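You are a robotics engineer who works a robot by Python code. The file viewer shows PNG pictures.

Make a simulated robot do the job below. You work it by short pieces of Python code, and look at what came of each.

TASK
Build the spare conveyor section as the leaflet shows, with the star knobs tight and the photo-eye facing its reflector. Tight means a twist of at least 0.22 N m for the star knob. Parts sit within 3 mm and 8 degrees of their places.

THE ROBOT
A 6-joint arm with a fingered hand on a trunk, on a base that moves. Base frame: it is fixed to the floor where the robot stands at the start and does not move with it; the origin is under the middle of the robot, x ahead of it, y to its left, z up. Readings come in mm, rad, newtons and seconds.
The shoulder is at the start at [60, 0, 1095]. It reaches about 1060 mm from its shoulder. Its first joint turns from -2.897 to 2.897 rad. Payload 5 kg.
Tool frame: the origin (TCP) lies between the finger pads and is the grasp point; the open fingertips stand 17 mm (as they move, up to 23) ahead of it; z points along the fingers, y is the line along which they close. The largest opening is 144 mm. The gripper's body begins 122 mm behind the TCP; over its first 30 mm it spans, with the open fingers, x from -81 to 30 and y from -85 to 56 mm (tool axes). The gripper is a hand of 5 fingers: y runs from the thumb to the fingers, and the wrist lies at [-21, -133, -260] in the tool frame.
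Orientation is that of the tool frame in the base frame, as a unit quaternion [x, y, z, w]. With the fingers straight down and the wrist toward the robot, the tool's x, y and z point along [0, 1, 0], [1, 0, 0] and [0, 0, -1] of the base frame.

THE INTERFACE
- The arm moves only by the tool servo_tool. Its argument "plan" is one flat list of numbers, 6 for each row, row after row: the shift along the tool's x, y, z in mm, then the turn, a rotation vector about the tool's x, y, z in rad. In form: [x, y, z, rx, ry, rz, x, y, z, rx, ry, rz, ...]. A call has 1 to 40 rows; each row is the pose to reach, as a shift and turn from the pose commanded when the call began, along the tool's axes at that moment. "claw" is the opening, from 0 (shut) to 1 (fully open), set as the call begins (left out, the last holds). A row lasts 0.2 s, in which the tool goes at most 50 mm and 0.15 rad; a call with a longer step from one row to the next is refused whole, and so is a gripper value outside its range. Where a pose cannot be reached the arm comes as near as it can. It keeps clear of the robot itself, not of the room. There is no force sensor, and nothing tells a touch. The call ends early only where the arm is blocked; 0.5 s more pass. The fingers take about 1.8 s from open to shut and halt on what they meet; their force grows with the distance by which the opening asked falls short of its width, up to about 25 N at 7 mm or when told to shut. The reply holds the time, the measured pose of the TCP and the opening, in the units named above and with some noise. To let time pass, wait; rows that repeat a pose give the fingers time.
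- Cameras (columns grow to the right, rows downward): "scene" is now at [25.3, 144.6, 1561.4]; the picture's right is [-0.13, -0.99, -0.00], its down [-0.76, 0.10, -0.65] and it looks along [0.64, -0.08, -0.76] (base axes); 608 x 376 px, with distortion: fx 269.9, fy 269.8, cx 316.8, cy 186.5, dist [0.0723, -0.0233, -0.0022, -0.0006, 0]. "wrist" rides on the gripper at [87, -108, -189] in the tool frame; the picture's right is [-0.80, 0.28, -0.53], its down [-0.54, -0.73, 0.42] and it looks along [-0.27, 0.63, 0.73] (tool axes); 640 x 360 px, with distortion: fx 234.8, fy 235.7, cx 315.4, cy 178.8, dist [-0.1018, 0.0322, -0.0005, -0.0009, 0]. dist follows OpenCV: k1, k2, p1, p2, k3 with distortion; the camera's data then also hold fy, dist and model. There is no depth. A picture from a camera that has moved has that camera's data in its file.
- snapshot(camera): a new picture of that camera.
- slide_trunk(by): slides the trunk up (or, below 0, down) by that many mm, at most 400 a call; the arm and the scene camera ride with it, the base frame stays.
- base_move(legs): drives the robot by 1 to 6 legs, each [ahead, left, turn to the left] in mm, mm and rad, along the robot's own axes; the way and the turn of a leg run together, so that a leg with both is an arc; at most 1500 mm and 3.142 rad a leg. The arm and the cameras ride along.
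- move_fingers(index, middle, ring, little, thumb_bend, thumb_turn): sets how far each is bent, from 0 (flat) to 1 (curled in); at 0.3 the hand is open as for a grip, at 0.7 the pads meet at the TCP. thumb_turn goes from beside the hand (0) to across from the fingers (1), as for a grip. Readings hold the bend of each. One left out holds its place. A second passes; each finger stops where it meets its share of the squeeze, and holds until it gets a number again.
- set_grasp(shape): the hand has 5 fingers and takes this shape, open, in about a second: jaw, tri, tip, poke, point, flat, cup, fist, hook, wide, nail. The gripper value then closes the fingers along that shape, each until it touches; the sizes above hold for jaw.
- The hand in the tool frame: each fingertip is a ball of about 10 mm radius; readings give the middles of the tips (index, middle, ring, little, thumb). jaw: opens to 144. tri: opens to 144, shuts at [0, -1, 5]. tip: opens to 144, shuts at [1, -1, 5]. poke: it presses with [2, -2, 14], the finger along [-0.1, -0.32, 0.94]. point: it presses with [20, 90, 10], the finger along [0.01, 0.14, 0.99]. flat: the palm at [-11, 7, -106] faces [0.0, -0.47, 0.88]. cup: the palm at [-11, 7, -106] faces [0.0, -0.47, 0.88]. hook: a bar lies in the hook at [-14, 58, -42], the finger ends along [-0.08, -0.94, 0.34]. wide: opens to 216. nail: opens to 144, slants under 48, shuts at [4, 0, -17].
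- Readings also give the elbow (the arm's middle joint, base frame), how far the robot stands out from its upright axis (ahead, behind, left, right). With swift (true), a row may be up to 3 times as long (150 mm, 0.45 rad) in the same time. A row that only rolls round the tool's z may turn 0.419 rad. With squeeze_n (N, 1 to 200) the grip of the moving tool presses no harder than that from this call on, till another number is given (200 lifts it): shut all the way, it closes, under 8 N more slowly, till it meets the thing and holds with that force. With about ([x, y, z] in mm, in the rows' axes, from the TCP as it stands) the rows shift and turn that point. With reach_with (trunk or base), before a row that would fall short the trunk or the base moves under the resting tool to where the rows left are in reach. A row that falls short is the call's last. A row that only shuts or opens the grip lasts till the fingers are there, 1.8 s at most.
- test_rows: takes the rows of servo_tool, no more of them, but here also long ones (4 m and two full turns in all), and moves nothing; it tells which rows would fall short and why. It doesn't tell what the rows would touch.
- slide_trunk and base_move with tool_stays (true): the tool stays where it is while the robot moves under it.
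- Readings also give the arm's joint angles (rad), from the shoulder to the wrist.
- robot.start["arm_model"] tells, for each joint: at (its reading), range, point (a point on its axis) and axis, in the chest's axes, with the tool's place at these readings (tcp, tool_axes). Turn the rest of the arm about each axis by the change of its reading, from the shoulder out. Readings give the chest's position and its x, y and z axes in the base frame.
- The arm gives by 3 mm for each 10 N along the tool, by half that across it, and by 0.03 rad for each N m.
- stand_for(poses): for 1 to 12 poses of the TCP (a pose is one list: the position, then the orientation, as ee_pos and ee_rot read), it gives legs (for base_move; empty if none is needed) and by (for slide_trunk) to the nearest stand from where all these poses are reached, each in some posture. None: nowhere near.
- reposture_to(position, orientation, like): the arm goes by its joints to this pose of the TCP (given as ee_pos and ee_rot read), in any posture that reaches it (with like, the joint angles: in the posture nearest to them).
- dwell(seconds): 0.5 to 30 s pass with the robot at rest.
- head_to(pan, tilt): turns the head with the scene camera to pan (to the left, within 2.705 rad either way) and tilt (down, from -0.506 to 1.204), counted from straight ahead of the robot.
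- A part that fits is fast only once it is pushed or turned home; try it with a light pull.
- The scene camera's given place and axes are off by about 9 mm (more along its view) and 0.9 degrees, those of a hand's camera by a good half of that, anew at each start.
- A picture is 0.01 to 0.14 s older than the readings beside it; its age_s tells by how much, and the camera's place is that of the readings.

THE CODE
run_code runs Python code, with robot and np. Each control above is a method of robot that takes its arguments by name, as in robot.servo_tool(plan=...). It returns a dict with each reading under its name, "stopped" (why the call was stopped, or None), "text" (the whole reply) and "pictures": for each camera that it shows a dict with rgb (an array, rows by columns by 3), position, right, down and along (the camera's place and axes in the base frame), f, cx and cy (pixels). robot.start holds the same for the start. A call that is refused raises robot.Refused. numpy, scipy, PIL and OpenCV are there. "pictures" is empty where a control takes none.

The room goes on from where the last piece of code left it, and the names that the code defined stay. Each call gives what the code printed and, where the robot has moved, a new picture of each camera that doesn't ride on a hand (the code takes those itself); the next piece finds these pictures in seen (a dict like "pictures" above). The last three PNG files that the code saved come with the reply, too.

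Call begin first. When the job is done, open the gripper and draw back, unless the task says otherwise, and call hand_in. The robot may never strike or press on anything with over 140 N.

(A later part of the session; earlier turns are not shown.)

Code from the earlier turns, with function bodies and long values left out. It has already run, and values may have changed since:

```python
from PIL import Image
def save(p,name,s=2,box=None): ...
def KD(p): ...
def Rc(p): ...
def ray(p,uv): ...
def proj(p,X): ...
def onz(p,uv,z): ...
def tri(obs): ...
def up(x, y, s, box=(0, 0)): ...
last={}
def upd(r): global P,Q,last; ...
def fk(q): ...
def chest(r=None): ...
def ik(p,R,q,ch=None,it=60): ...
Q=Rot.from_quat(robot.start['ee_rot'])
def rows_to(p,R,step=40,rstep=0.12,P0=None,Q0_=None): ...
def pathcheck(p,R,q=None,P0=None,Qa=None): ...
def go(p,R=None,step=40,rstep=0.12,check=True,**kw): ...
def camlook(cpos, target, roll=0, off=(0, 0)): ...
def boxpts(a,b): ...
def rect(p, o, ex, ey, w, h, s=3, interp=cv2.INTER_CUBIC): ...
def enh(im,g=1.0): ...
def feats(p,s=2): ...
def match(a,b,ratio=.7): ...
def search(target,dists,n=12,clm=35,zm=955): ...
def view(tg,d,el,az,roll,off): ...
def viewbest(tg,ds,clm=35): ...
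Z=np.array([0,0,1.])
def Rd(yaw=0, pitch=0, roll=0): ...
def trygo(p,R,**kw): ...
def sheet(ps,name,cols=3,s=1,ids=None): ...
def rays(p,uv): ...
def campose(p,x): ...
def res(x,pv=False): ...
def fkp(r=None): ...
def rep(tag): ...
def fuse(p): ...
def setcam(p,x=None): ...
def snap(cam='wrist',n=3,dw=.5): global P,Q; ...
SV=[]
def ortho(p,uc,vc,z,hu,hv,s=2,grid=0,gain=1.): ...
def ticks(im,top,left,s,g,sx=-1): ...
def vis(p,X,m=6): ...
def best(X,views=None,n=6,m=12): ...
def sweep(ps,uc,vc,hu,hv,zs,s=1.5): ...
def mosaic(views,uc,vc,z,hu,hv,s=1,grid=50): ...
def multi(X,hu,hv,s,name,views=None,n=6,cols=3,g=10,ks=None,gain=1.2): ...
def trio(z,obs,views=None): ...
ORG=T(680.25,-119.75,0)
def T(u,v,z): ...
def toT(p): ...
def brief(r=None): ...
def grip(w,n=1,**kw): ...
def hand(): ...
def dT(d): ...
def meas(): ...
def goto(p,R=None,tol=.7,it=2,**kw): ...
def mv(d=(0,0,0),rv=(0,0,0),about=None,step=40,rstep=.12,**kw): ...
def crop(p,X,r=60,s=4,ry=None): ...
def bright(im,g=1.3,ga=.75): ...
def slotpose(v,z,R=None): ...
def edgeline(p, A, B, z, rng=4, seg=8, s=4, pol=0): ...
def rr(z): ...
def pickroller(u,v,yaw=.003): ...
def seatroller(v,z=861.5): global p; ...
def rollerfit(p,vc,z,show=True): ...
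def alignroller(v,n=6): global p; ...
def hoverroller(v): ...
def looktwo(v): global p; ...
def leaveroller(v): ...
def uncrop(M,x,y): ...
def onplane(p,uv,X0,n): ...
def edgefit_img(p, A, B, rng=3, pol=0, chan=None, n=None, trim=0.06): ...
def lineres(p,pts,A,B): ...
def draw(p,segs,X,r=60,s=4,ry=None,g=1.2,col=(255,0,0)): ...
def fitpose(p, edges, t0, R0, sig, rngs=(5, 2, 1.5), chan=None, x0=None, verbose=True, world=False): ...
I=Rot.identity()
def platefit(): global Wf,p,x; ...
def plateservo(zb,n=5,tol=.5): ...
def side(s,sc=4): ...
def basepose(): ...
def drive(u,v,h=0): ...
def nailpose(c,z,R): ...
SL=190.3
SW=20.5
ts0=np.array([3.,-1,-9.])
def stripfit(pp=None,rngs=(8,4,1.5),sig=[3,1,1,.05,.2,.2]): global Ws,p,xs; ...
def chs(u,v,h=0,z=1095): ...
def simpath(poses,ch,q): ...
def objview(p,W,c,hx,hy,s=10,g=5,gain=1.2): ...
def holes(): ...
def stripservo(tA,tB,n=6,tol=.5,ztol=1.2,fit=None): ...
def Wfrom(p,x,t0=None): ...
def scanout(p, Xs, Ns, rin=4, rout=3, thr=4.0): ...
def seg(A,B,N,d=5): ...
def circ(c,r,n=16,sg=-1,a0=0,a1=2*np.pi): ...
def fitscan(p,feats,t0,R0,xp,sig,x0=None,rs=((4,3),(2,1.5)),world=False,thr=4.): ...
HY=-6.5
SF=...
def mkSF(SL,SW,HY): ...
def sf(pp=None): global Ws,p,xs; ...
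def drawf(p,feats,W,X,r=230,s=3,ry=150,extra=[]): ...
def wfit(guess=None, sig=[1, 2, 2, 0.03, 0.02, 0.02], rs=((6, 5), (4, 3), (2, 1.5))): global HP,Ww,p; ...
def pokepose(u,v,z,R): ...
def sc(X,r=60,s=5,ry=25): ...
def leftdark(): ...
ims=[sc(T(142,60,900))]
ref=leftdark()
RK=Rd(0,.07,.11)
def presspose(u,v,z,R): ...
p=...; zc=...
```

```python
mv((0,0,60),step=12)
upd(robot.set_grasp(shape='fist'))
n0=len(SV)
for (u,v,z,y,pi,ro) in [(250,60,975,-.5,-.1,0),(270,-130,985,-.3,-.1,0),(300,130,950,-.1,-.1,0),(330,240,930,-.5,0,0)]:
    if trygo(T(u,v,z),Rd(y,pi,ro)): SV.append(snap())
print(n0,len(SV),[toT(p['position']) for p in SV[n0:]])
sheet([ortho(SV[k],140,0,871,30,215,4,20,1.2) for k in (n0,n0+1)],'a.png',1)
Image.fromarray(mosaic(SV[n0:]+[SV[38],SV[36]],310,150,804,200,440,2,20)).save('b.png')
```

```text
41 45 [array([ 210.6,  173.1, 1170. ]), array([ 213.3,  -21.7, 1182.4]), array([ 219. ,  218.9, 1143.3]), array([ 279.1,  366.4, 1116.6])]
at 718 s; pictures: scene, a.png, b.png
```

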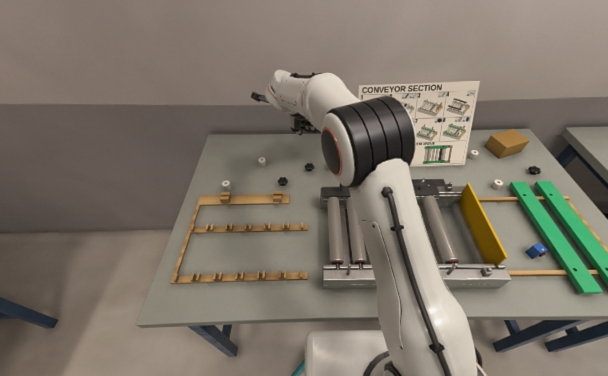

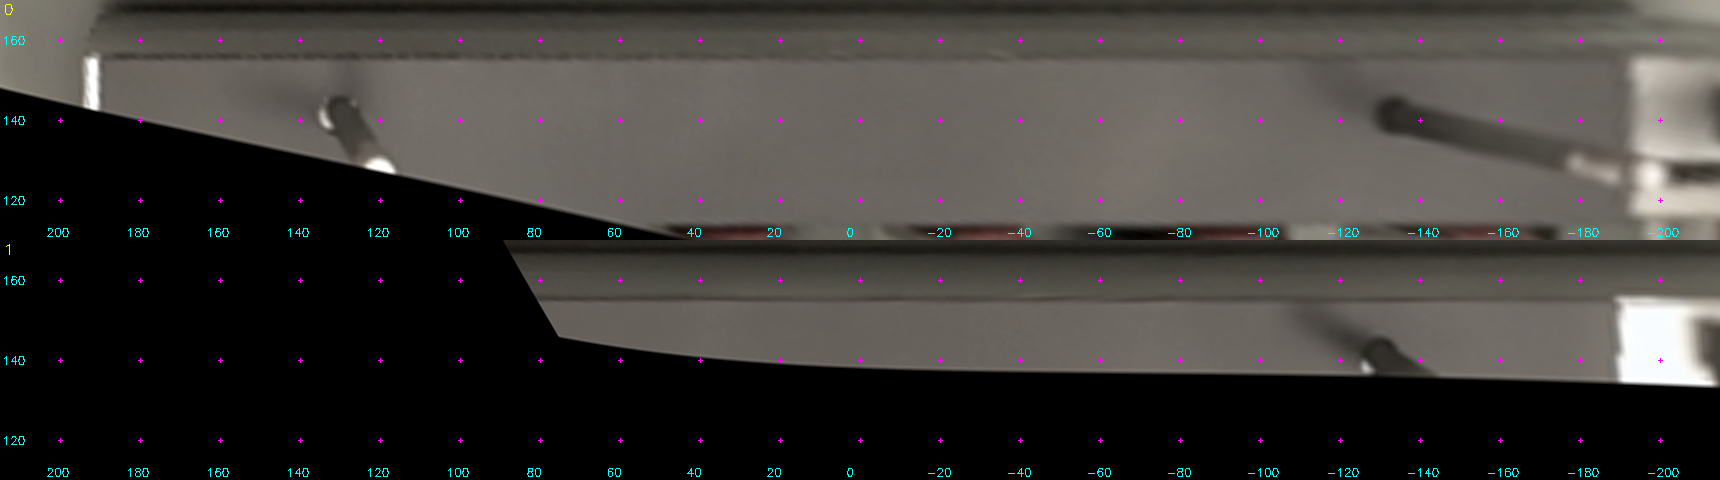

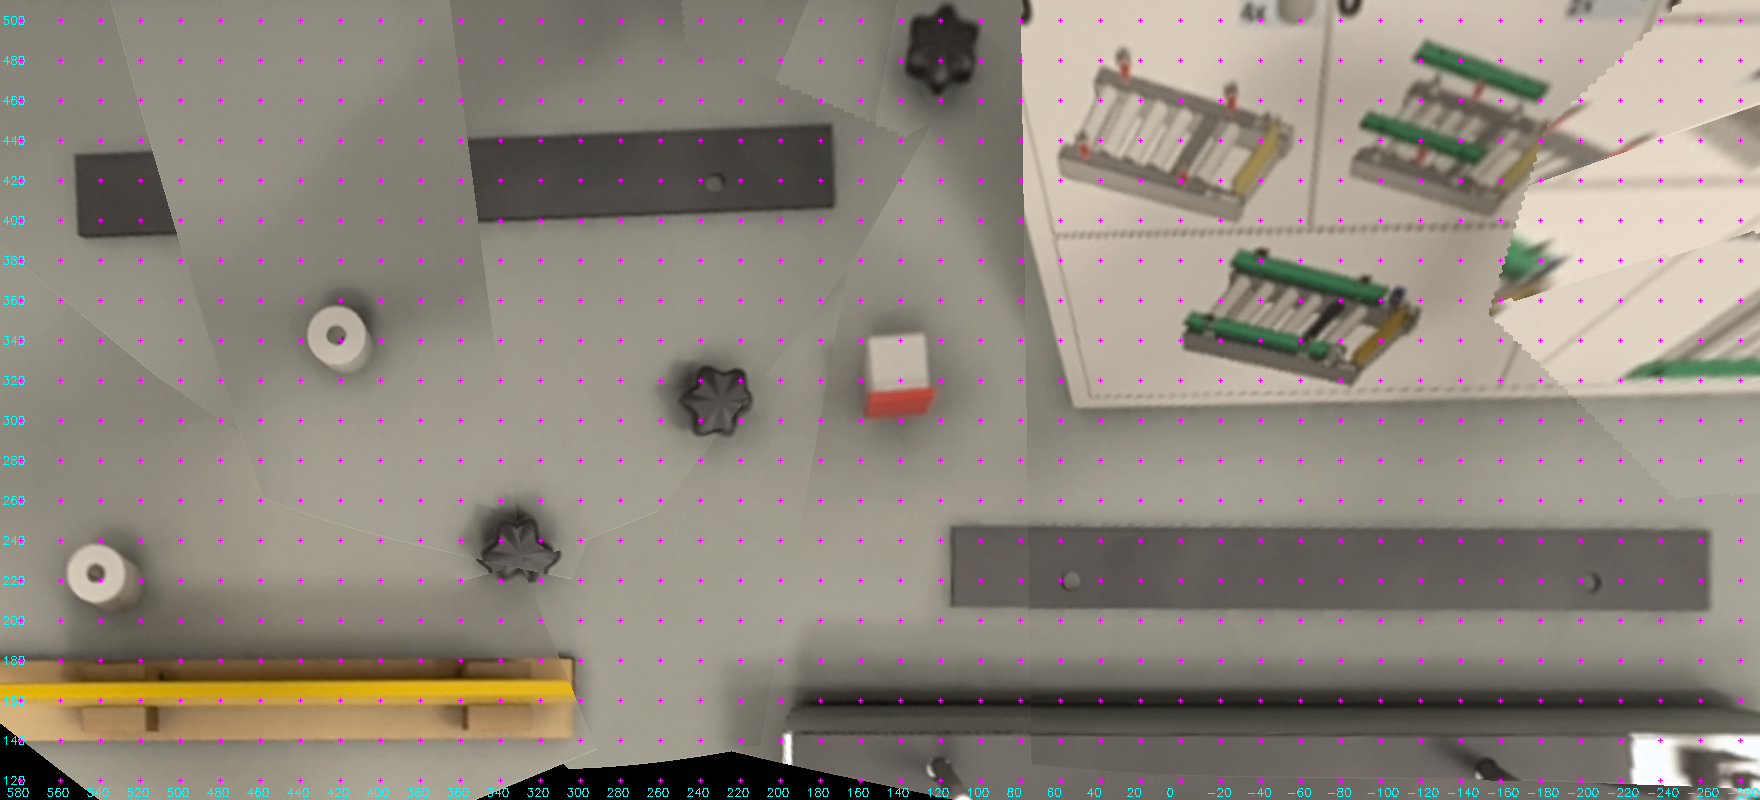

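```python
upd(robot.set_grasp(shape='poke'))
RK=Rd(0,-.08)
def ballpose(u,v,zc,R): return T(u,v,zc)-R.apply([3,3,4.5])
go(ballpose(220.3,54.5,960,RK),RK)
goto(ballpose(220.3,54.5,822,RK),RK,step=15);brief()
zc=P[2]
for k in range(7):
    mv((0,0,-2.5),step=3);zc-=2.5;meas();print(round(zc-P[2],1),toT(P+Q.apply(last['fingertips'][0])),last['fingertips'][0])
    if P[2]-zc>2: break
mv((27,0,0),step=5);p=snap();brief();hand()
save(ortho(p,240,0,804,60,280,3,20,1.2),'a.png',1)
```

```text
t 726.3 T [217.5  51.7 825.9] w 0.1 q [0.04, 0.53, 0.0, 1.9, 0.11, 0.18, -0.23] 
0.1 [216.4  55.9 819.5] [3.4, 0.6, 3.8]
0.1 [215.8  55.7 816.6] [3.9, -0.1, 4.3]
-1.7 [215.4  55.  816.1] [2.6, -0.9, 4.2]
-4.6 [216.8  56.1 816.9] [3.0, -0.4, 3.7]
t 732.8 T [243.6  52.7 817. ] w 0.1 q [0.03, 0.6, 0.0, 1.8, 0.03, 0.21, -0.16] 
poke 0.1 [0.74, 0.93, 0.95, 0.96, 1.0, 1.0] [[5.4, -9.0, 0.1], [-13.7, -5.7, -67.6], [-34.9, -9.9, -78.1], [-52.2, -11.9, -87.4], [8.7, -5.3, -58.5]]
at 733 s; pictures: scene, a.png
```

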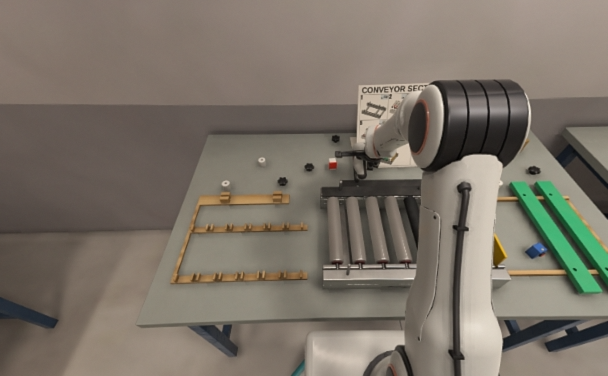

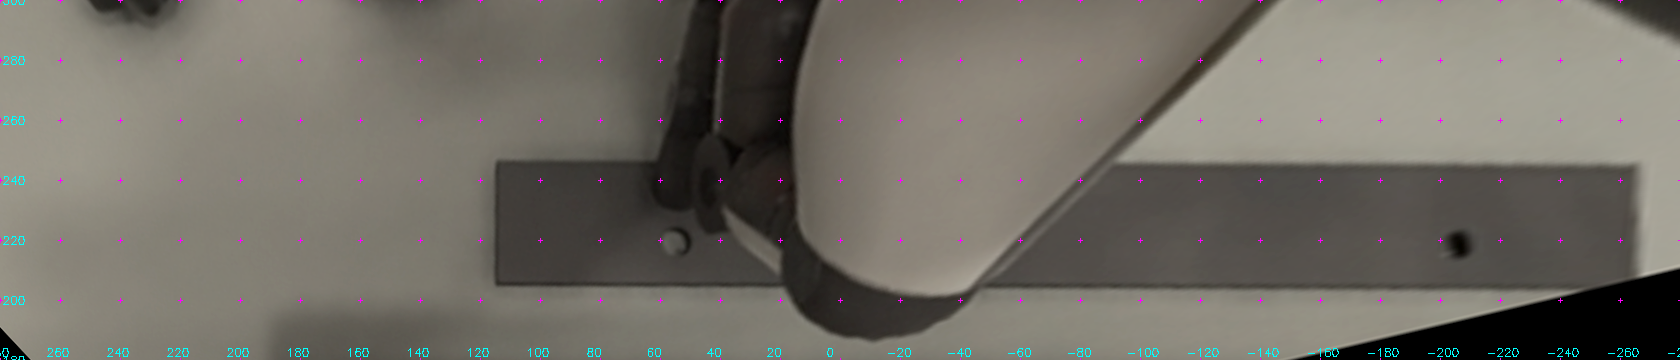

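```python
mv((0,0,130),step=15)
upd(robot.set_grasp(shape='tri'));grip(41);hand()
RK=Rd(0,.02)
go(T(228.5,-65,950),RK)
goto(T(228.5,-65,890),RK,step=15);go(T(228.5,-65,850),RK,step=8);meas();brief()
goto(T(228,-65,824),RK,step=8);brief()
zc=P[2]
for k in range(5):
    mv((0,0,-2),step=3);zc-=2;meas();print(round(zc-P[2],1),toT(P))
    if P[2]-zc>1.2: break
grip(0,n=3,squeeze_n=8);p=snap();brief();hand()
save(bright(crop(p,P,120,4,70)[0]),'a.png',1)
```

```text
tri 38.3 [0.61, 0.61, 0.96, 0.97, 0.6, 1.0] [[11.5, 27.1, 5.4], [-13.4, 28.6, 5.4], [-35.4, -9.8, -79.5], [-51.6, -11.6, -89.5], [-0.4, -27.5, 3.8]]
t 745.9 T [228.5 -65.1 849.3] w 40.7 q [0.27, 0.52, 0.0, 1.88, 1.04, 0.23, -1.37] 
t 749.6 T [228.6 -64.7 823.4] w 40.7 q [0.27, 0.56, 0.0, 1.88, 1.27, 0.2, -1.58] 
1.0 [227.4 -66.  820.4]
0.5 [228.6 -65.  818.9]
-1.0 [228.1 -63.9 818.4]
-2.7 [228.  -63.9 818. ]
t 755.8 T [227.7 -64.6 818.1] w 28.4 q [0.27, 0.58, 0.0, 1.88, 1.32, 0.2, -1.63] 
tri 28.4 [0.64, 0.63, 0.99, 1.0, 0.61, 1.0] [[12.7, 21.3, 4.1], [-12.7, 21.5, 5.3], [-34.9, -8.5, -87.2], [-51.6, -10.0, -95.0], [-0.1, -25.7, 4.3]]
at 756 s; pictures: scene, a.png
```

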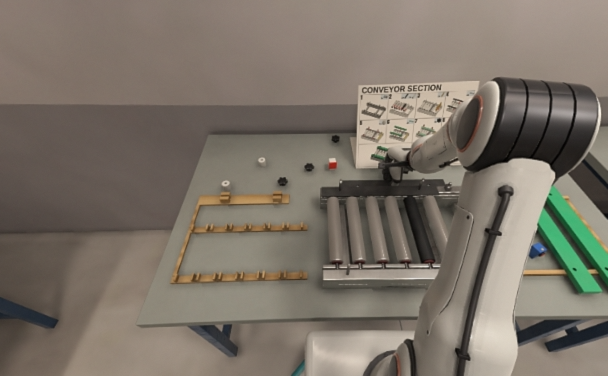

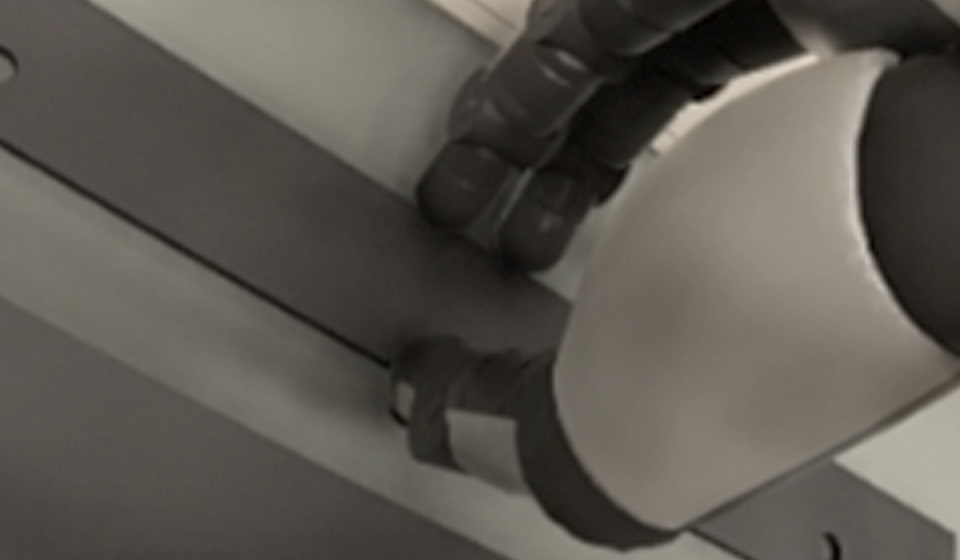

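```python
mv((0,0,1.5));mv((19,15,0),step=4);p=snap();brief()
a=ortho(p,245,30,804,55,290,2.5,20,1.2)
print(last['width'])
if last['width']>25:
    mv((0,150,0),step=8);p=snap();brief()
sheet([a,ortho(p,245,30,804,55,290,2.5,20,1.2)],'a.png',1)
```

```text
t 758.6 T [247.  -50.8 818.9] w 24.5 q [0.23, 0.61, 0.0, 1.83, 1.15, 0.18, -1.42] 
24.5
at 759 s; pictures: scene, a.png
```

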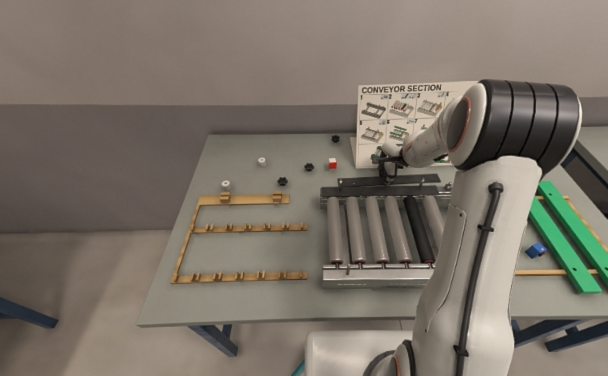

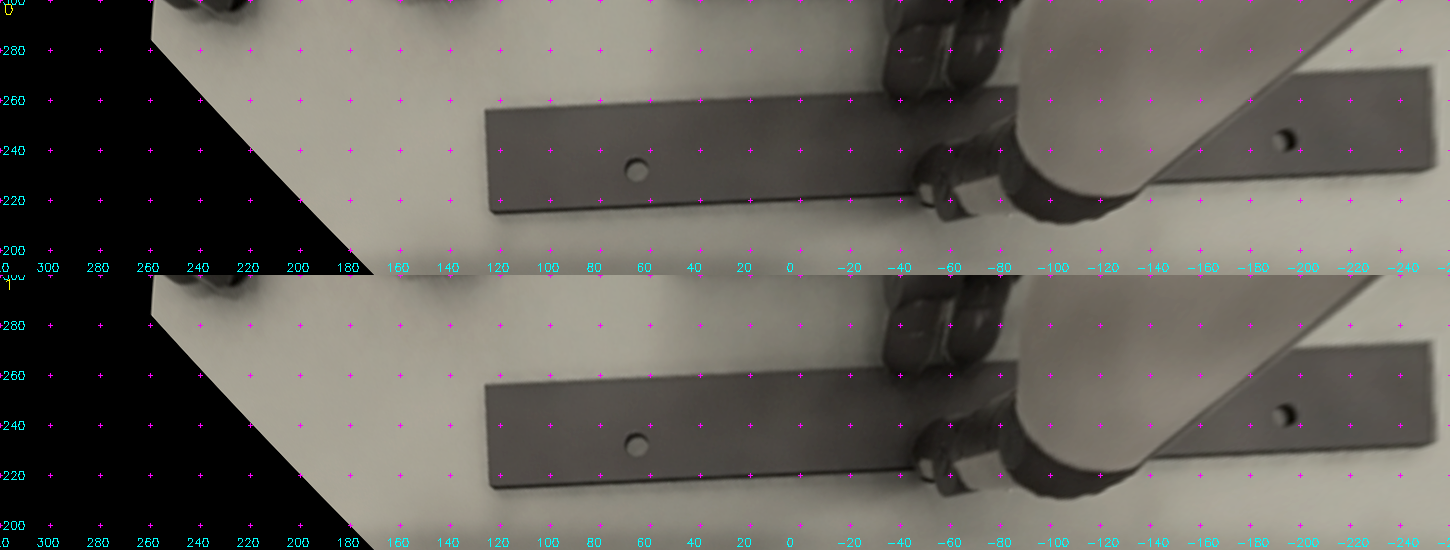

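```python
mv((2,80,0),step=8);p=snap();brief();hand()
a=ortho(p,245,50,804,55,290,2.5,20,1.2)
if last['width']>20:
    mv((0,85,0),step=8);p=snap();brief();hand()
sheet([a,ortho(p,245,50,804,55,290,2.5,20,1.2)],'a.png',1)
```

```text
t 761.5 T [249.   29.5 819.5] w 24.2 q [0.08, 0.58, 0.0, 1.87, 1.18, 0.07, -1.28] 
tri 24.2 [0.66, 0.63, 1.0, 1.0, 0.63, 1.0] [[11.6, 18.6, 5.5], [-12.2, 21.4, 5.2], [-35.6, -6.2, -91.7], [-52.9, -8.7, -100.1], [-2.9, -21.1, 2.9]]
t 764.7 T [249.1 114.5 819. ] w 24.6 q [-0.09, 0.59, 0.0, 1.87, 1.95, -0.06, -1.86] 
tri 24.6 [0.66, 0.63, 1.0, 1.0, 0.63, 1.0] [[11.6, 18.6, 5.5], [-12.2, 23.2, 4.7], [-35.6, -6.2, -91.7], [-52.9, -8.7, -100.1], [-2.9, -21.1, 2.9]]
at 765 s; pictures: scene, a.png
```

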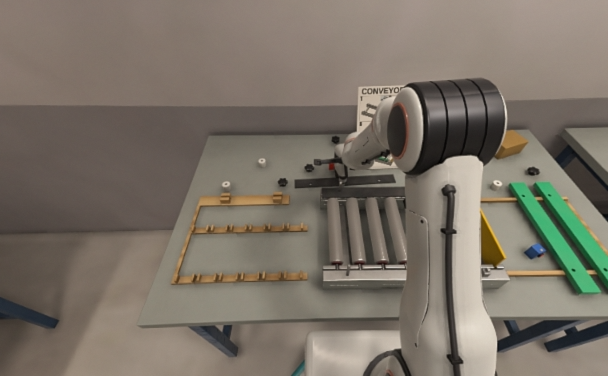

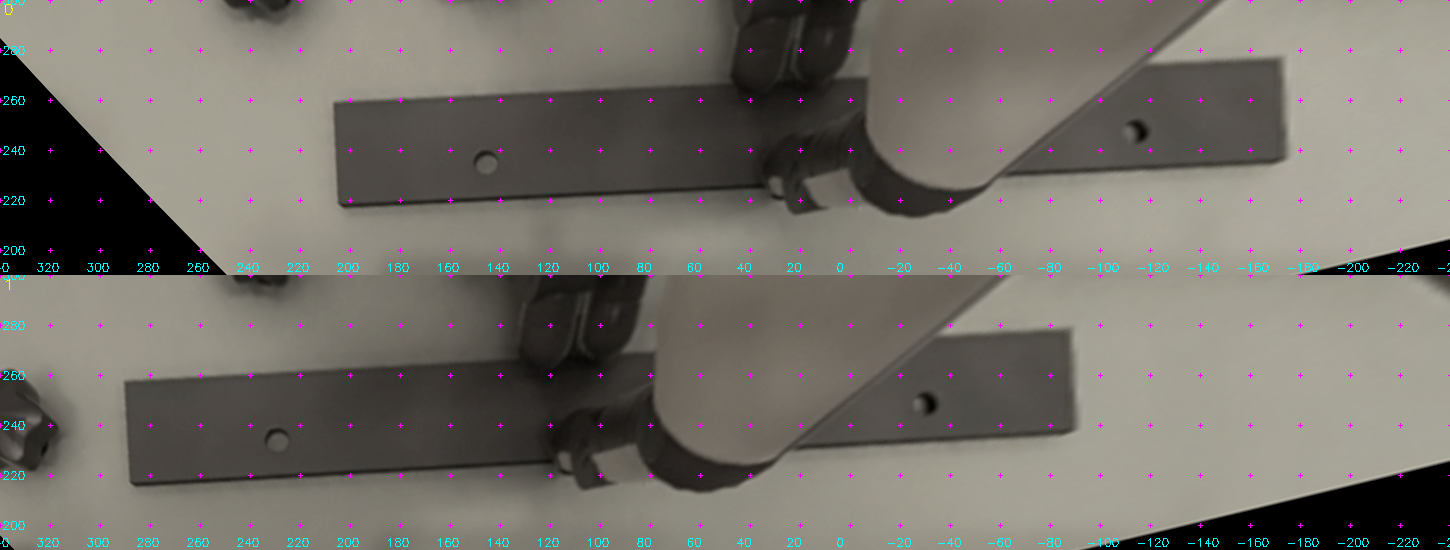

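```python
grip(42,squeeze_n=200);mv((0,0,20),step=8)
go(T(262,120,980),Rd(.05,-.2),step=25);brief()
print(sweep([SV[k] for k in (35,37,23,1,24)],148,343,5,20,np.arange(805,840,1.)),sweep([SV[k] for k in (35,37,23,1,36)],148,525,5,20,np.arange(805,840,1.)))
for b in [(-600,250),(-620,200)]:
    q0,e=ik(T(248,100,900),Rd(0),[0.2,.6,0,1.5,0,.6,-.3],chs(*b));print(q0.round(2).tolist(),simpath([((248,100,900),0),((248,100,795),0),((248,430,840),0),((160,430,820),0)],chs(*b),q0))
```

```text
Traceback (most recent call last):
  File "code105", line 3, in <module>
    go(T(262,120,980),Rd(.05,-.2),step=25);brief()
    ~~^^^^^^^^^^^^^^^^^^^^^^^^^^^^^^^^^^^^
  File "code6", line 32, in go
    if 'every row is in reach' not in t['text']: raise RuntimeError(t['text'])
                                                 ^^^^^^^^^^^^^^^^^^^^^^^^^^^^^
RuntimeError: would fall short: row 2, 3, 4, 5, 6 (row 2: joint 4 at its end (1 is at the shoulder); short by 14.0 mm and 0.035 rad; another posture of the arm reaches the last pose; with reach_with the robot looks for a place from which the rows are in reach)
fingertips at the last pose, as now bent (base frame): [[943.0, 243.0, 967.0], [949.0, 220.0, 967.0], [933.0, 192.0, 1058.0], [938.0, 175.0, 1067.0], [886.0, 215.0, 981.0]]
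at 767 s; pictures: scene
```

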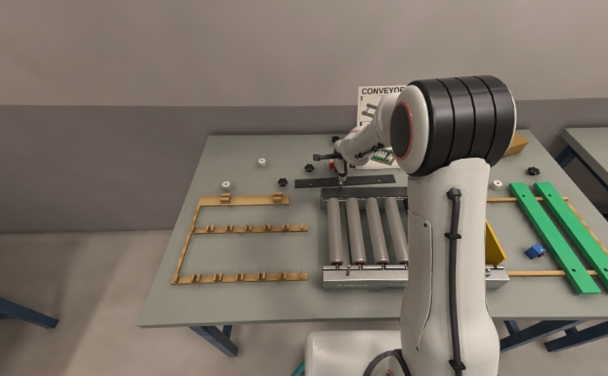

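```python
brief()
for y,pi in [(0,.02),(0,.15),(-.15,.05),(.15,.05),(-.3,.1),(.3,.1),(0,.3)]:
    print(y,pi,[pathcheck(T(255,115,z),Rd(y,pi)) for z in (900,1000)])
```

```text
t 767.3 T [249.2 117.9 837.7] w 42.2 q [-0.09, 0.56, 0.0, 1.87, 2.42, -0.09, -2.32] 
0 0.02 [(array([-0.1,  0.5,  0. ,  1.8,  2.9, -0.2, -2.8]), 0.0814, 0.29), (array([-0.1,  0.3,  0. ,  1.8,  2.9, -0.5, -2.8]), 0.3174, 0.34)]
0 0.15 [(array([-0.1,  0.4,  0. ,  2. ,  1.1, -0.1, -1. ]), 0.0002, 0.52), (array([-0.1,  0.3,  0. ,  1.9,  2.9, -0.2, -2.7]), 0.039, 0.16)]
-0.15 0.05 [(array([-0.1,  0.4,  0. ,  1.9,  2.3, -0.3, -2. ]), 0.0001, 0.13), (array([-0.1,  0.3,  0. ,  1.8,  2.8, -0.5, -2.4]), 0.0, 0.17)]
0.15 0.05 [(array([-0. ,  0.4,  0. ,  1.9,  2.9, -0.1, -3. ]), 0.2114, 0.69), (array([-0. ,  0.3,  0. ,  1.8,  2.9, -0.4, -3. ]), 0.397, 0.49)]
-0.3 0.1 [(array([-0.2,  0.4,  0. ,  1.9,  2. , -0.4, -1.5]), 0.0001, 0.42), (array([-0.2,  0.3,  0. ,  1.8,  2.5, -0.5, -1.9]), 0.0002, 0.1)]
0.3 0.1 [(array([ 0. ,  0.5,  0. ,  1.9,  1.1,  0.3, -1.5]), 0.1731, 1.76), (array([ 0. ,  0.3,  0. ,  1.8,  2.9, -0.3, -3. ]), 0.4308, 0.69)]
0 0.3 [(array([-0.1,  0.4,  0. ,  2.1,  0.3, -0.3, -0.1]), 0.0002, 1.32), (array([-0.1,  0.2,  0. ,  2. ,  1. , -0.1, -0.9]), 0.0002, 0.36)]
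at 767 s; pictures: none, as the robot has not moved
```

```python
go(T(255,118,900),Rd(-.15,.06),step=12);go(T(240,130,1040),Rd(-.3,.1),step=20);brief()
drive(-600,240)
def repost(p,R,like):
    q,e=ik(p,R,like);print('target q',q.round(2).tolist(),round(e,4))
    r=upd(robot.reposture_to(position=[float(x) for x in p],orientation=[float(x) for x in R.as_quat()],like=[float(x) for x in q]));brief()
print(toT(P))
repost(T(110,300,1100),Rd(0,-.1),[0,.3,0,1.6,0,.7,0])
print(sweep([SV[k] for k in (35,37,23,1,24)],148,343,5,20,np.arange(805,840,1.)),sweep([SV[k] for k in (35,37,23,1,36)],148,525,5,20,np.arange(805,840,1.)))
print(simpath([((110,300,1100),0),((248,100,900),0),((248,100,795),0)],chest(),last['joint angles']),simpath([((110,300,1100),0),((248,100,795),0),((248,430,840),0),((160,430,820),0)],chest(),last['joint angles']))
```

```text
t 771.7 T [ 238.4  128.4 1039.5] w 42.2 q [-0.21, 0.21, 0.0, 1.83, 2.59, -0.61, -1.96] 
base [-604.423, 242.145, -0.005] None
[ 100.6  316.4 1039.7]
target q [-0.07, 0.3, 0.0, 1.5, -0.29, 0.93, -0.16] 0.0
t 778.6 T [ 109.2  298.3 1099.7] w 42.2 q [-0.08, 0.29, 0.0, 1.51, -0.29, 0.93, -0.15] 
(np.float64(828.0), 0.45) (np.float64(825.0), 0.8)
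([0.24, 0.99, 0.0, 1.19, 0.32, 0.41, -0.7], 0.0001, 0.24) ([-0.29, 0.74, 0.0, 1.58, -0.81, 0.3, 0.88], 0.0001, 0.27)
at 779 s; pictures: scene
```

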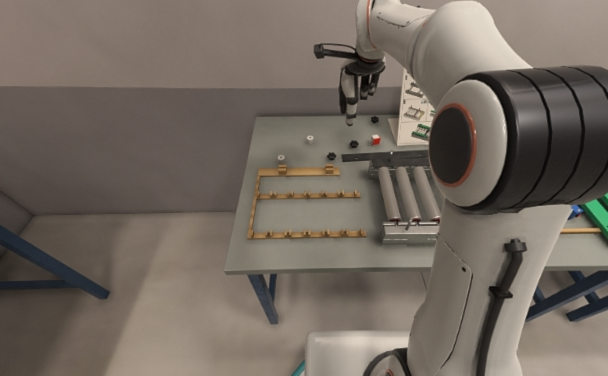

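```python
upd(robot.set_grasp(shape='nail'));grip(48)
go(T(200,340,960),Rd(0,-.15));ps=snap()
go(T(248,96,960),Rd(.056));
go(T(248,96,905),Rd(.056),step=15);p=snap()
def flatpose(u,v,z,yaw): return T(u,v,z),Rd(yaw)
SFall=[seg([186,SW,0],[50,SW,0],[0,1,0]),seg([184,-SW,0],[50,-SW,0],[0,-1,0]),seg([SL,16,0],[SL,-16,0],[1,0,0],3),circ([130,HY,0],5.),seg([-SL,16,0],[-SL,-16,0],[-1,0,0],4),seg([-184,SW,0],[-160,SW,0],[0,1,0],4),seg([-182,-SW,0],[-140,-SW,0],[0,-1,0])]
xw,Ww,info,mad=fitscan(p,SFall,*flatpose(247.6,99.5,804.3,.056),np.zeros(6),[3,3,.7,.005,.003,.02],world=True,rs=((6,5),(4,3),(2,1.5)))
print(xw[:3],xw[3:]*1e3,info,mad,toT(Ww([0,0,0])))
sheet([ortho(ps,160,430,825,30,150,4,20,1.1),ortho(p,248,100,804.3,40,200,3,20,1.1)],'a.png',1)
```

```text
[0.1 2.  1.1] [ 5.5 -4.4 -8.4] [(25, 0.3), (26, 0.1), (10, 0.0), (16, -0.2), (1, -1.2), 0, (4, 0.1)] 0.22207301383424222 [249.6  99.7 803.2]
at 788 s; pictures: scene, a.png
```

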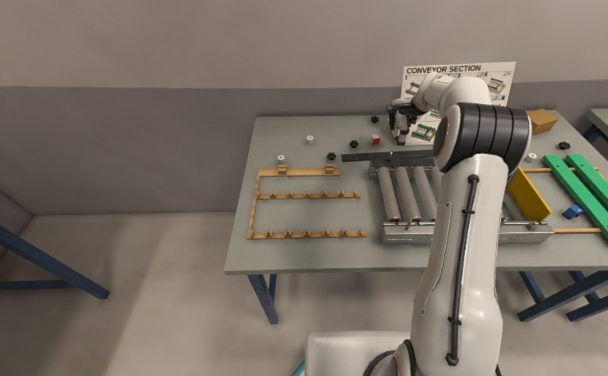

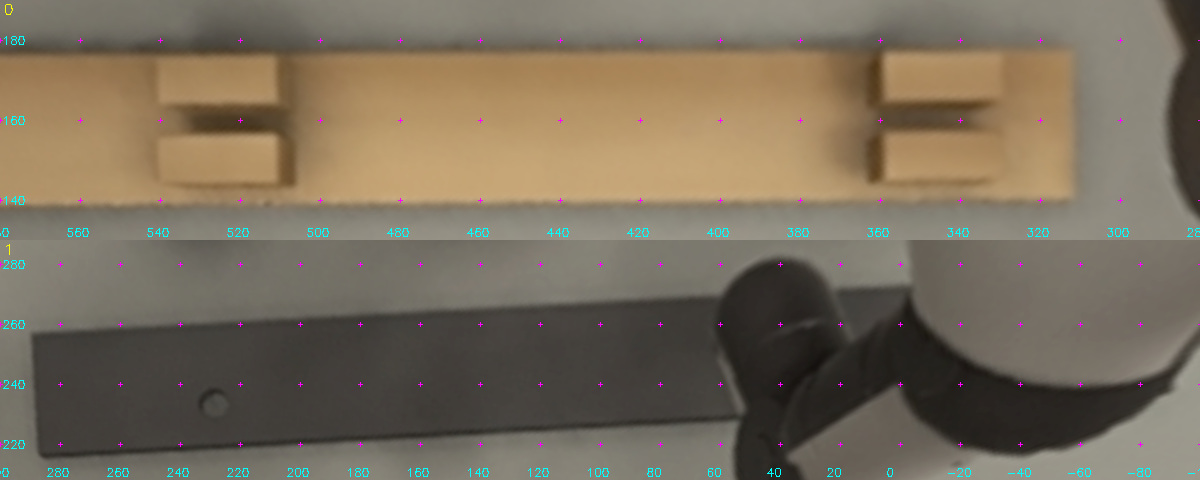

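```python
RN=Rd(.062);cA=Ww([-4.5,0,0])
goto(nailpose(cA,880,RN),RN,step=12)
go(nailpose(cA,845,RN),RN,step=8);meas();brief()
goto(nailpose(cA,802,RN),RN,step=8);brief()
mv((0,0,793.3-P[2]),step=3);meas();brief()
grip(0,n=3,squeeze_n=25);hand()
b=.84
for k in range(8):
    upd(robot.move_fingers(ring=b));z=last['fingertips'][2][2];print(round(b,3),last['bend'],last['fingertips'][2])
    if z>-25: break
    b-=float(np.clip((-22-z)/400*.8,.005,.045))
xp=np.array([4.,-.3,.3,0,0,0]);xs=xp.copy();SG2=[2,1,1,.02,.05,.05]
p=snap();xs,Ws,info,mad=fitscan(p,SF,ts0,I,xp,SG2,rs=((6,5),(4,3),(2,1.5)));print(xs,info,mad)
mv((0,0,12),step=3);xp=xs.copy();h=sf()
```

```text
t 793.7 T [250.6  93.6 846.6] w 44.9 q [0.25, 0.93, 0.0, 1.16, 0.3, 0.54, -0.79] 
t 797.6 T [251.5  93.6 802.1] w 44.9 q [0.25, 1.0, 0.0, 1.15, 0.38, 0.47, -0.84] 
t 799.2 T [251.8  92.6 794.7] w 45.2 q [0.25, 1.02, 0.0, 1.14, 0.38, 0.47, -0.84] 
nail 35.3 [0.71, 0.95, 0.97, 0.98, 0.48, 1.0] [[2.7, 27.6, -17.3], [-13.0, -4.6, -72.1], [-34.7, -9.8, -83.0], [-50.7, -11.7, -90.8], [2.5, -30.2, -17.9]]
0.84 [0.71, 0.95, 0.93, 0.98, 0.48, 1.0] [-36.2, -12.7, -72.8]
0.795 [0.71, 0.95, 0.88, 0.98, 0.48, 1.0] [-34.6, -15.2, -60.3]
0.75 [0.71, 0.95, 0.84, 0.98, 0.48, 1.0] [-35.0, -14.7, -47.4]
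0.705 [0.71, 0.95, 0.8, 0.98, 0.48, 1.0] [-35.9, -9.2, -32.1]
0.685 [0.71, 0.95, 0.76, 0.98, 0.48, 1.0] [-37.1, -2.6, -19.5]
[ 4.9  0.8  1.2  0.   0.  -0. ] [(28, -0.0), (31, -0.1), (10, 0.0), (8, -0.0), (4, 0.3), (8, 0.1), (15, -0.4)] 0.07590653301179877
Traceback (most recent call last):
  File "code109", line 15, in <module>
    mv((0,0,12),step=3);xp=xs.copy();h=sf()
                                       ~~^^
  File "code83", line 8, in sf
    if mad>.25 or n<70 or np.abs(x_-xp)[:3].max()>2.5: raise RuntimeError('bad fit %s %s %s'%(x_,info,mad))
                                                       ^^^^^^^^^^^^^^^^^^^^^^^^^^^^^^^^^^^^^^^^^^^^^^^^^^^^
RuntimeError: bad fit [ 4.6 -0.1  1.7 -0.   0.   0. ] [0, 0, 0, 0, 0, (4, 0.0), (2, 0.8)] 0.07306289533969523
at 808 s; pictures: scene
```

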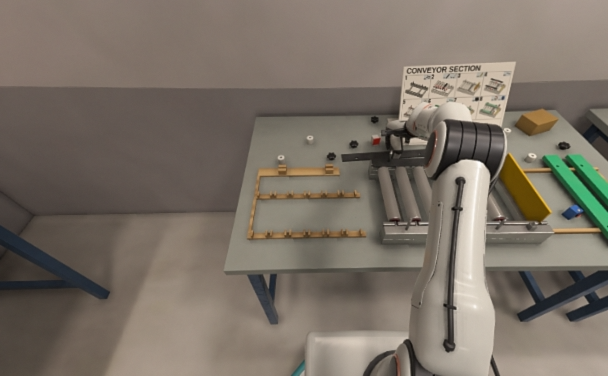

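```python
brief();hand()
save(drawf(p,SF,Ws,Ws([40,0,0]),230,3,130),'a.png',1)
```

```text
t 807.8 T [251.6  91.7 807.3] w 35.6 q [0.25, 1.0, 0.0, 1.14, 0.34, 0.48, -0.81] 
fingers 35.6 [0.72, 0.95, 0.72, 0.98, 0.48, 1.0] [[3.0, 24.2, -17.2], [-13.0, -4.6, -72.1], [-39.1, 8.4, -6.5], [-50.7, -10.7, -92.4], [2.2, -27.6, -18.3]]
at 808 s; pictures: a.png
```

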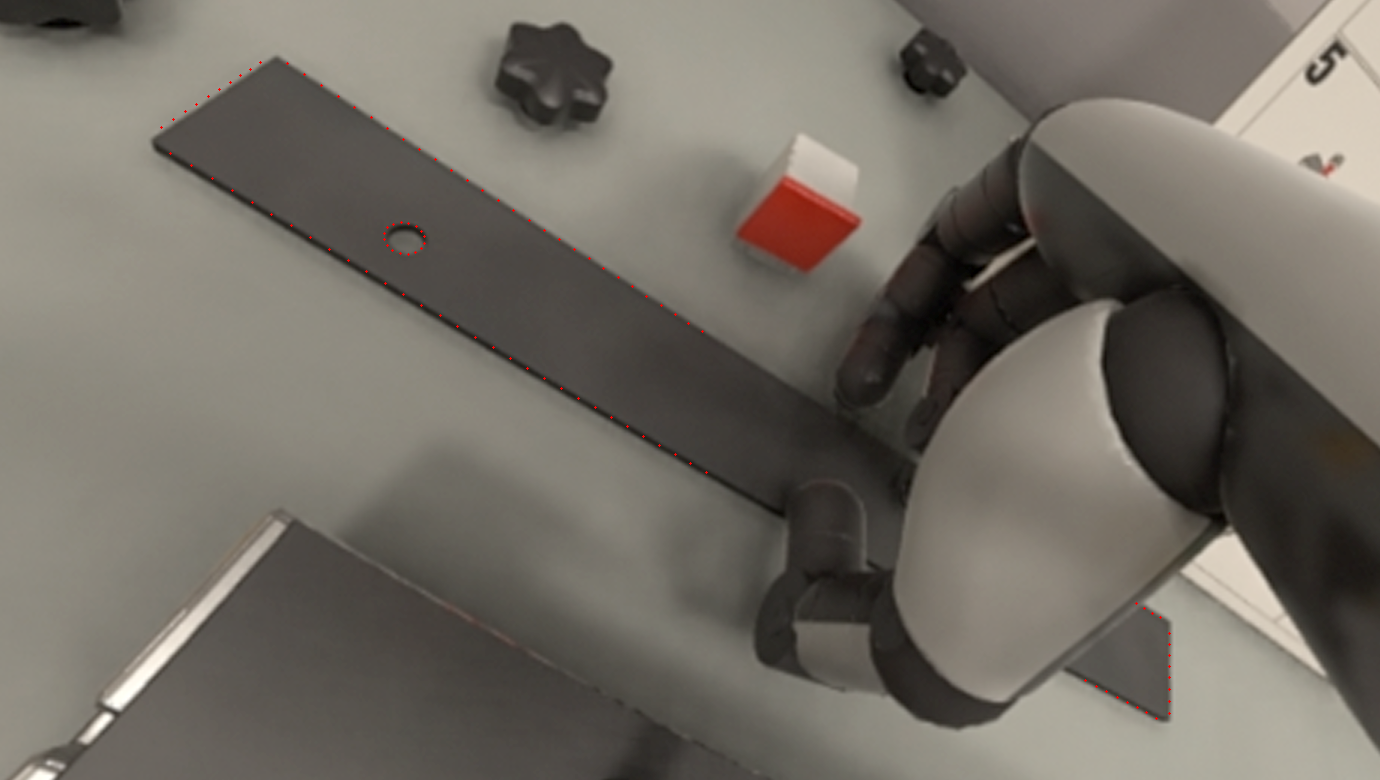

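```python
mv((0,0,5))
upd(robot.set_grasp(shape='nail')) if False else None
grip(47,squeeze_n=200);hand()
p=snap();xw,Ww,info,mad=fitscan(p,SFall,*flatpose(249.4,99.6,804,.064),np.zeros(6),[3,3,1,.01,.01,.02],world=True,rs=((6,5),(4,3),(2,1.5)));print(xw[:3],xw[3:]*1e3,info,mad)
```

```text
nail 44.5 [0.67, 0.93, 0.95, 0.96, 0.48, 1.0] [[2.2, 32.8, -15.8], [-12.5, -5.0, -66.8], [-35.5, -10.9, -75.9], [-50.4, -11.7, -87.9], [1.1, -35.5, -17.3]]
[0.5 2.4 0.5] [ 2.1 -3.2 -3.6] [(27, -0.0), (26, -0.0), (10, 0.0), (15, -0.4), (8, -0.0), (3, 0.5), (8, 0.1)] 0.06851003134138964
at 810 s; pictures: scene
```

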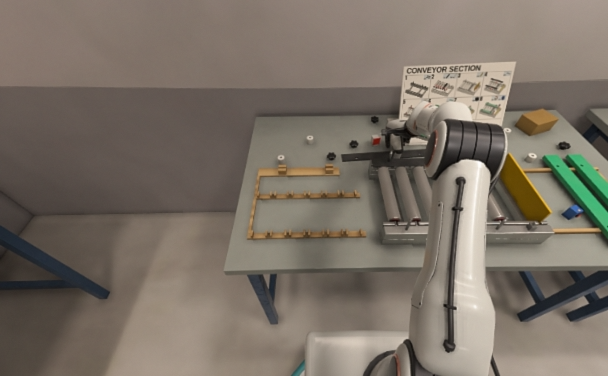

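```python
RN=Rd(.066);cA=Ww([-4,0,0])
goto(nailpose(cA,802,RN),RN,step=8)
mv((0,0,792.8-P[2]),step=3);meas();brief()
grip(0,n=3,squeeze_n=25)
for k in range(3): upd(robot.dwell(seconds=1));print(last['width'],last['bend'])
upd(robot.move_fingers(ring=.785))
for k in range(8):
    upd(robot.dwell(seconds=1));print(last['width'],last['bend'][2],last['fingertips'][2])
    if last['bend'][2]<=.79: break
xp=np.array([4.,0,.3,0,0,0])
p=snap();xs,Ws,info,mad=fitscan(p,SF,ts0,I,xp,SG2,rs=((6,5),(4,3),(2,1.5)));print(xs[:3],xs[3:]*1e3,mad)
xp=xs.copy()
for k in range(3):
    mv((0,0,5),step=2);p=snap();xs,Ws,info,mad=fitscan(p,SF,ts0,I,xp,[2,1,3,.02,.1,.05],x0=xs,rs=((8,7),(4,3),(2,1.5)));print(xs[:3],xs[3:]*1e3,round(mad,2),holes().ravel(),last['width'],last['fingertips'][2])
```

```text
t 814.9 T [253.1  95.5 793.6] w 44.9 q [0.25, 1.02, 0.0, 1.14, 0.4, 0.47, -0.86] 
33.8 [0.71, 0.98, 1.0, 1.0, 0.48, 1.0]
33.3 [0.71, 1.0, 1.0, 1.0, 0.48, 1.0]
33.3 [0.71, 1.0, 1.0, 1.0, 0.48, 1.0]
40.7 0.94 [-36.3, -6.9, -76.0]
40.7 0.94 [-36.3, -6.9, -76.0]
40.7 0.94 [-36.3, -6.9, -76.0]
40.7 0.94 [-36.3, -6.9, -76.0]
40.7 0.94 [-36.3, -6.9, -76.0]
40.7 0.94 [-36.3, -6.9, -76.0]
40.7 0.94 [-36.3, -6.9, -76.0]
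40.7 0.94 [-36.3, -6.9, -76.0]
[ 2.   0.9 -0.1] [ 3.2 -0.9 -4.6] 0.06174399885652207
[2.1 0.7 0.4] [-6.7 -6.8 -0.5] 0.08 [236.5 229.4 800.9 254.7 -29.9 802.7] 40.5 [-36.3, -6.9, -76.0]
[2.2 0.6 0.6] [ -8.7 -32.1   1.4] 0.06 [235.8 230.1 802.3 253.6 -29.2 810.7] 40.5 [-36.3, -6.9, -76.0]
[2.3 0.6 0.8] [ -9.7 -50.6   1.7] 0.07 [237.3 229.8 803.7 254.9 -29.3 816.8] 40.5 [-36.3, -6.9, -76.0]
at 834 s; pictures: scene
```

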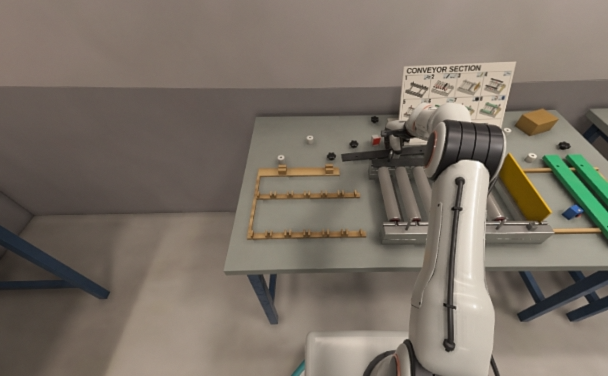

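```python
mv((0,0,-13),step=3)
for k in range(8):
    upd(robot.move_fingers(ring=.78));print(last['width'],last['bend'],last['fingertips'][2])
    if last['bend'][2]<=.78: break
xs[4]=0
for k in range(3):
    mv((0,0,5),step=2);p=snap();xs,Ws,info,mad=fitscan(p,SF,ts0,I,xp,[2,1,3,.02,.1,.05],x0=xs,rs=((8,7),(4,3),(2,1.5)));print(xs[:3],xs[3:]*1e3,round(mad,2),holes().ravel(),last['width'],last['fingertips'][2])
```

```text
40.6 [0.71, 1.0, 0.91, 1.0, 0.48, 1.0] [-35.8, -10.8, -67.1]
40.6 [0.71, 1.0, 0.88, 1.0, 0.48, 1.0] [-35.3, -14.0, -57.8]
40.6 [0.71, 1.0, 0.85, 1.0, 0.48, 1.0] [-34.8, -17.6, -48.9]
40.6 [0.71, 1.0, 0.82, 1.0, 0.48, 1.0] [-35.3, -17.3, -37.7]
40.6 [0.71, 1.0, 0.8, 1.0, 0.48, 1.0] [-35.1, -15.4, -29.5]
40.6 [0.71, 1.0, 0.78, 1.0, 0.48, 1.0] [-36.1, -13.2, -22.6]
[2.2 0.7 0.7] [ -5.  -14.9   3.6] 0.07 [236.  228.8 801.9 253.  -30.6 805.9] 40.4 [-36.1, -13.2, -22.6]
[2.4 0.7 0.9] [ -7.7 -42.3   4.5] 0.06 [237.2 230.4 802.9 254.  -28.8 813.8] 40.4 [-36.1, -13.2, -22.6]
[2.3 0.6 1.1] [ -5.7 -66.6   4.6] 0.08 [237.3 228.1 804.6 254.1 -30.7 822. ] 40.4 [-36.1, -13.2, -22.6]
at 845 s; pictures: scene
```

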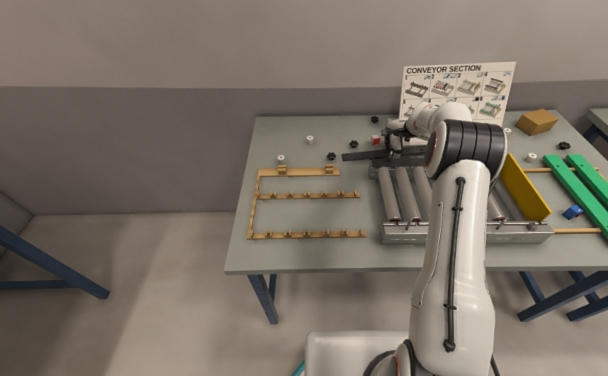

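```python
mv((0,0,-13),step=3)
upd(robot.move_fingers(ring=.77));print(last['width'],last['bend'],last['fingertips'][2])
xs[4]=-.005
for k in range(2):
    mv((0,0,6),step=2);p=snap();xs,Ws,info,mad=fitscan(p,SF,ts0,I,xp,[2,1,3,.02,.1,.05],x0=xs,rs=((8,7),(4,3),(2,1.5)));print(xs[:3],xs[3:]*1e3,round(mad,2),holes().ravel(),last['width'],last['fingertips'][2])
```

```text
40.2 [0.7, 1.0, 0.77, 1.0, 0.48, 1.0] [-35.8, -11.1, -19.0]
[0.7 6.2 1.9] [53.8 12.8 30.2] 0.04 [245.5 228.9 806.8 255.6 -30.8 802.7] 40.2 [-36.3, -8.8, -18.0]
[1.7 7.8 2.3] [102.  -1.  48.] 0.05 [249.9 230.7 811.3 255.8 -29.2 810.5] 39.4 [-35.7, -11.1, -18.9]
at 851 s; pictures: scene
```

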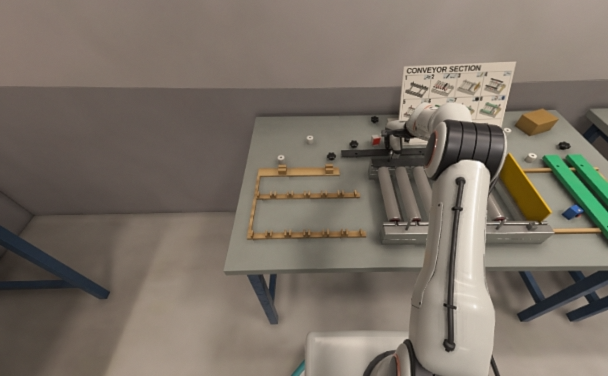

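```python
hand();brief();print(info)
save(drawf(p,SF,Ws,Ws([0,0,0]),150,4,80),'a.png',1)
```

```text
fingers 39.4 [0.68, 1.0, 0.77, 1.0, 0.5, 1.0] [[2.2, 31.3, -14.0], [-12.8, -3.1, -83.5], [-35.7, -11.1, -18.9], [-52.6, -6.5, -100.6], [2.9, -22.7, -19.9]]
t 850.7 T [253.2  95.8 806.5] w 39.4 q [0.25, 1.0, 0.0, 1.14, 0.38, 0.49, -0.85] 
[(28, -0.0), (31, 0.0), (10, 0.0), (8, 0.0), (4, 0.1), (8, 0.1), (16, -0.4)]
at 851 s; pictures: a.png
```

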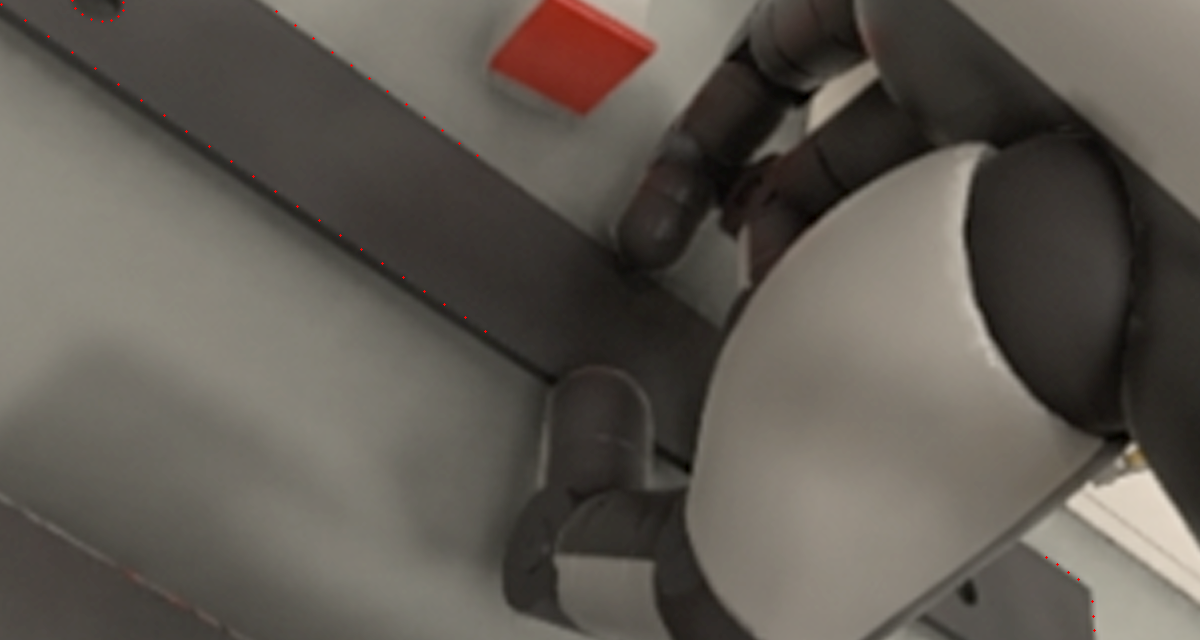

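```python
mv((0,0,-10),step=3);grip(47,squeeze_n=200);mv((0,0,10),step=5);hand()
p=snap();xw,Ww,info,mad=fitscan(p,SFall,*flatpose(259,100,804,.03),np.zeros(6),[5,5,1,.01,.01,.03],world=True,rs=((9,8),(6,5),(4,3),(2,1.5)));print(xw[:3],xw[3:]*1e3,info,mad,toT(Ww([0,0,0])))
save(ortho(p,265,100,804.3,70,200,3,20,1.1),'a.png',1)
```

```text
nail 44.9 [0.66, 0.93, 0.95, 0.96, 0.48, 1.0] [[1.4, 33.5, -16.0], [-11.4, -4.9, -66.7], [-34.9, -11.5, -77.6], [-51.6, -12.1, -87.8], [2.2, -35.0, -18.1]]
[ 2.1 -7.3  0.8] [ 5.7 -1.3  8.6] [(27, -0.0), (26, -0.0), (10, 0.0), (15, -0.3), (8, -0.0), (6, 0.3), (8, 0.1)] 0.06307311522278064 [251.6 101.9 803.2]
at 854 s; pictures: scene, a.png
```

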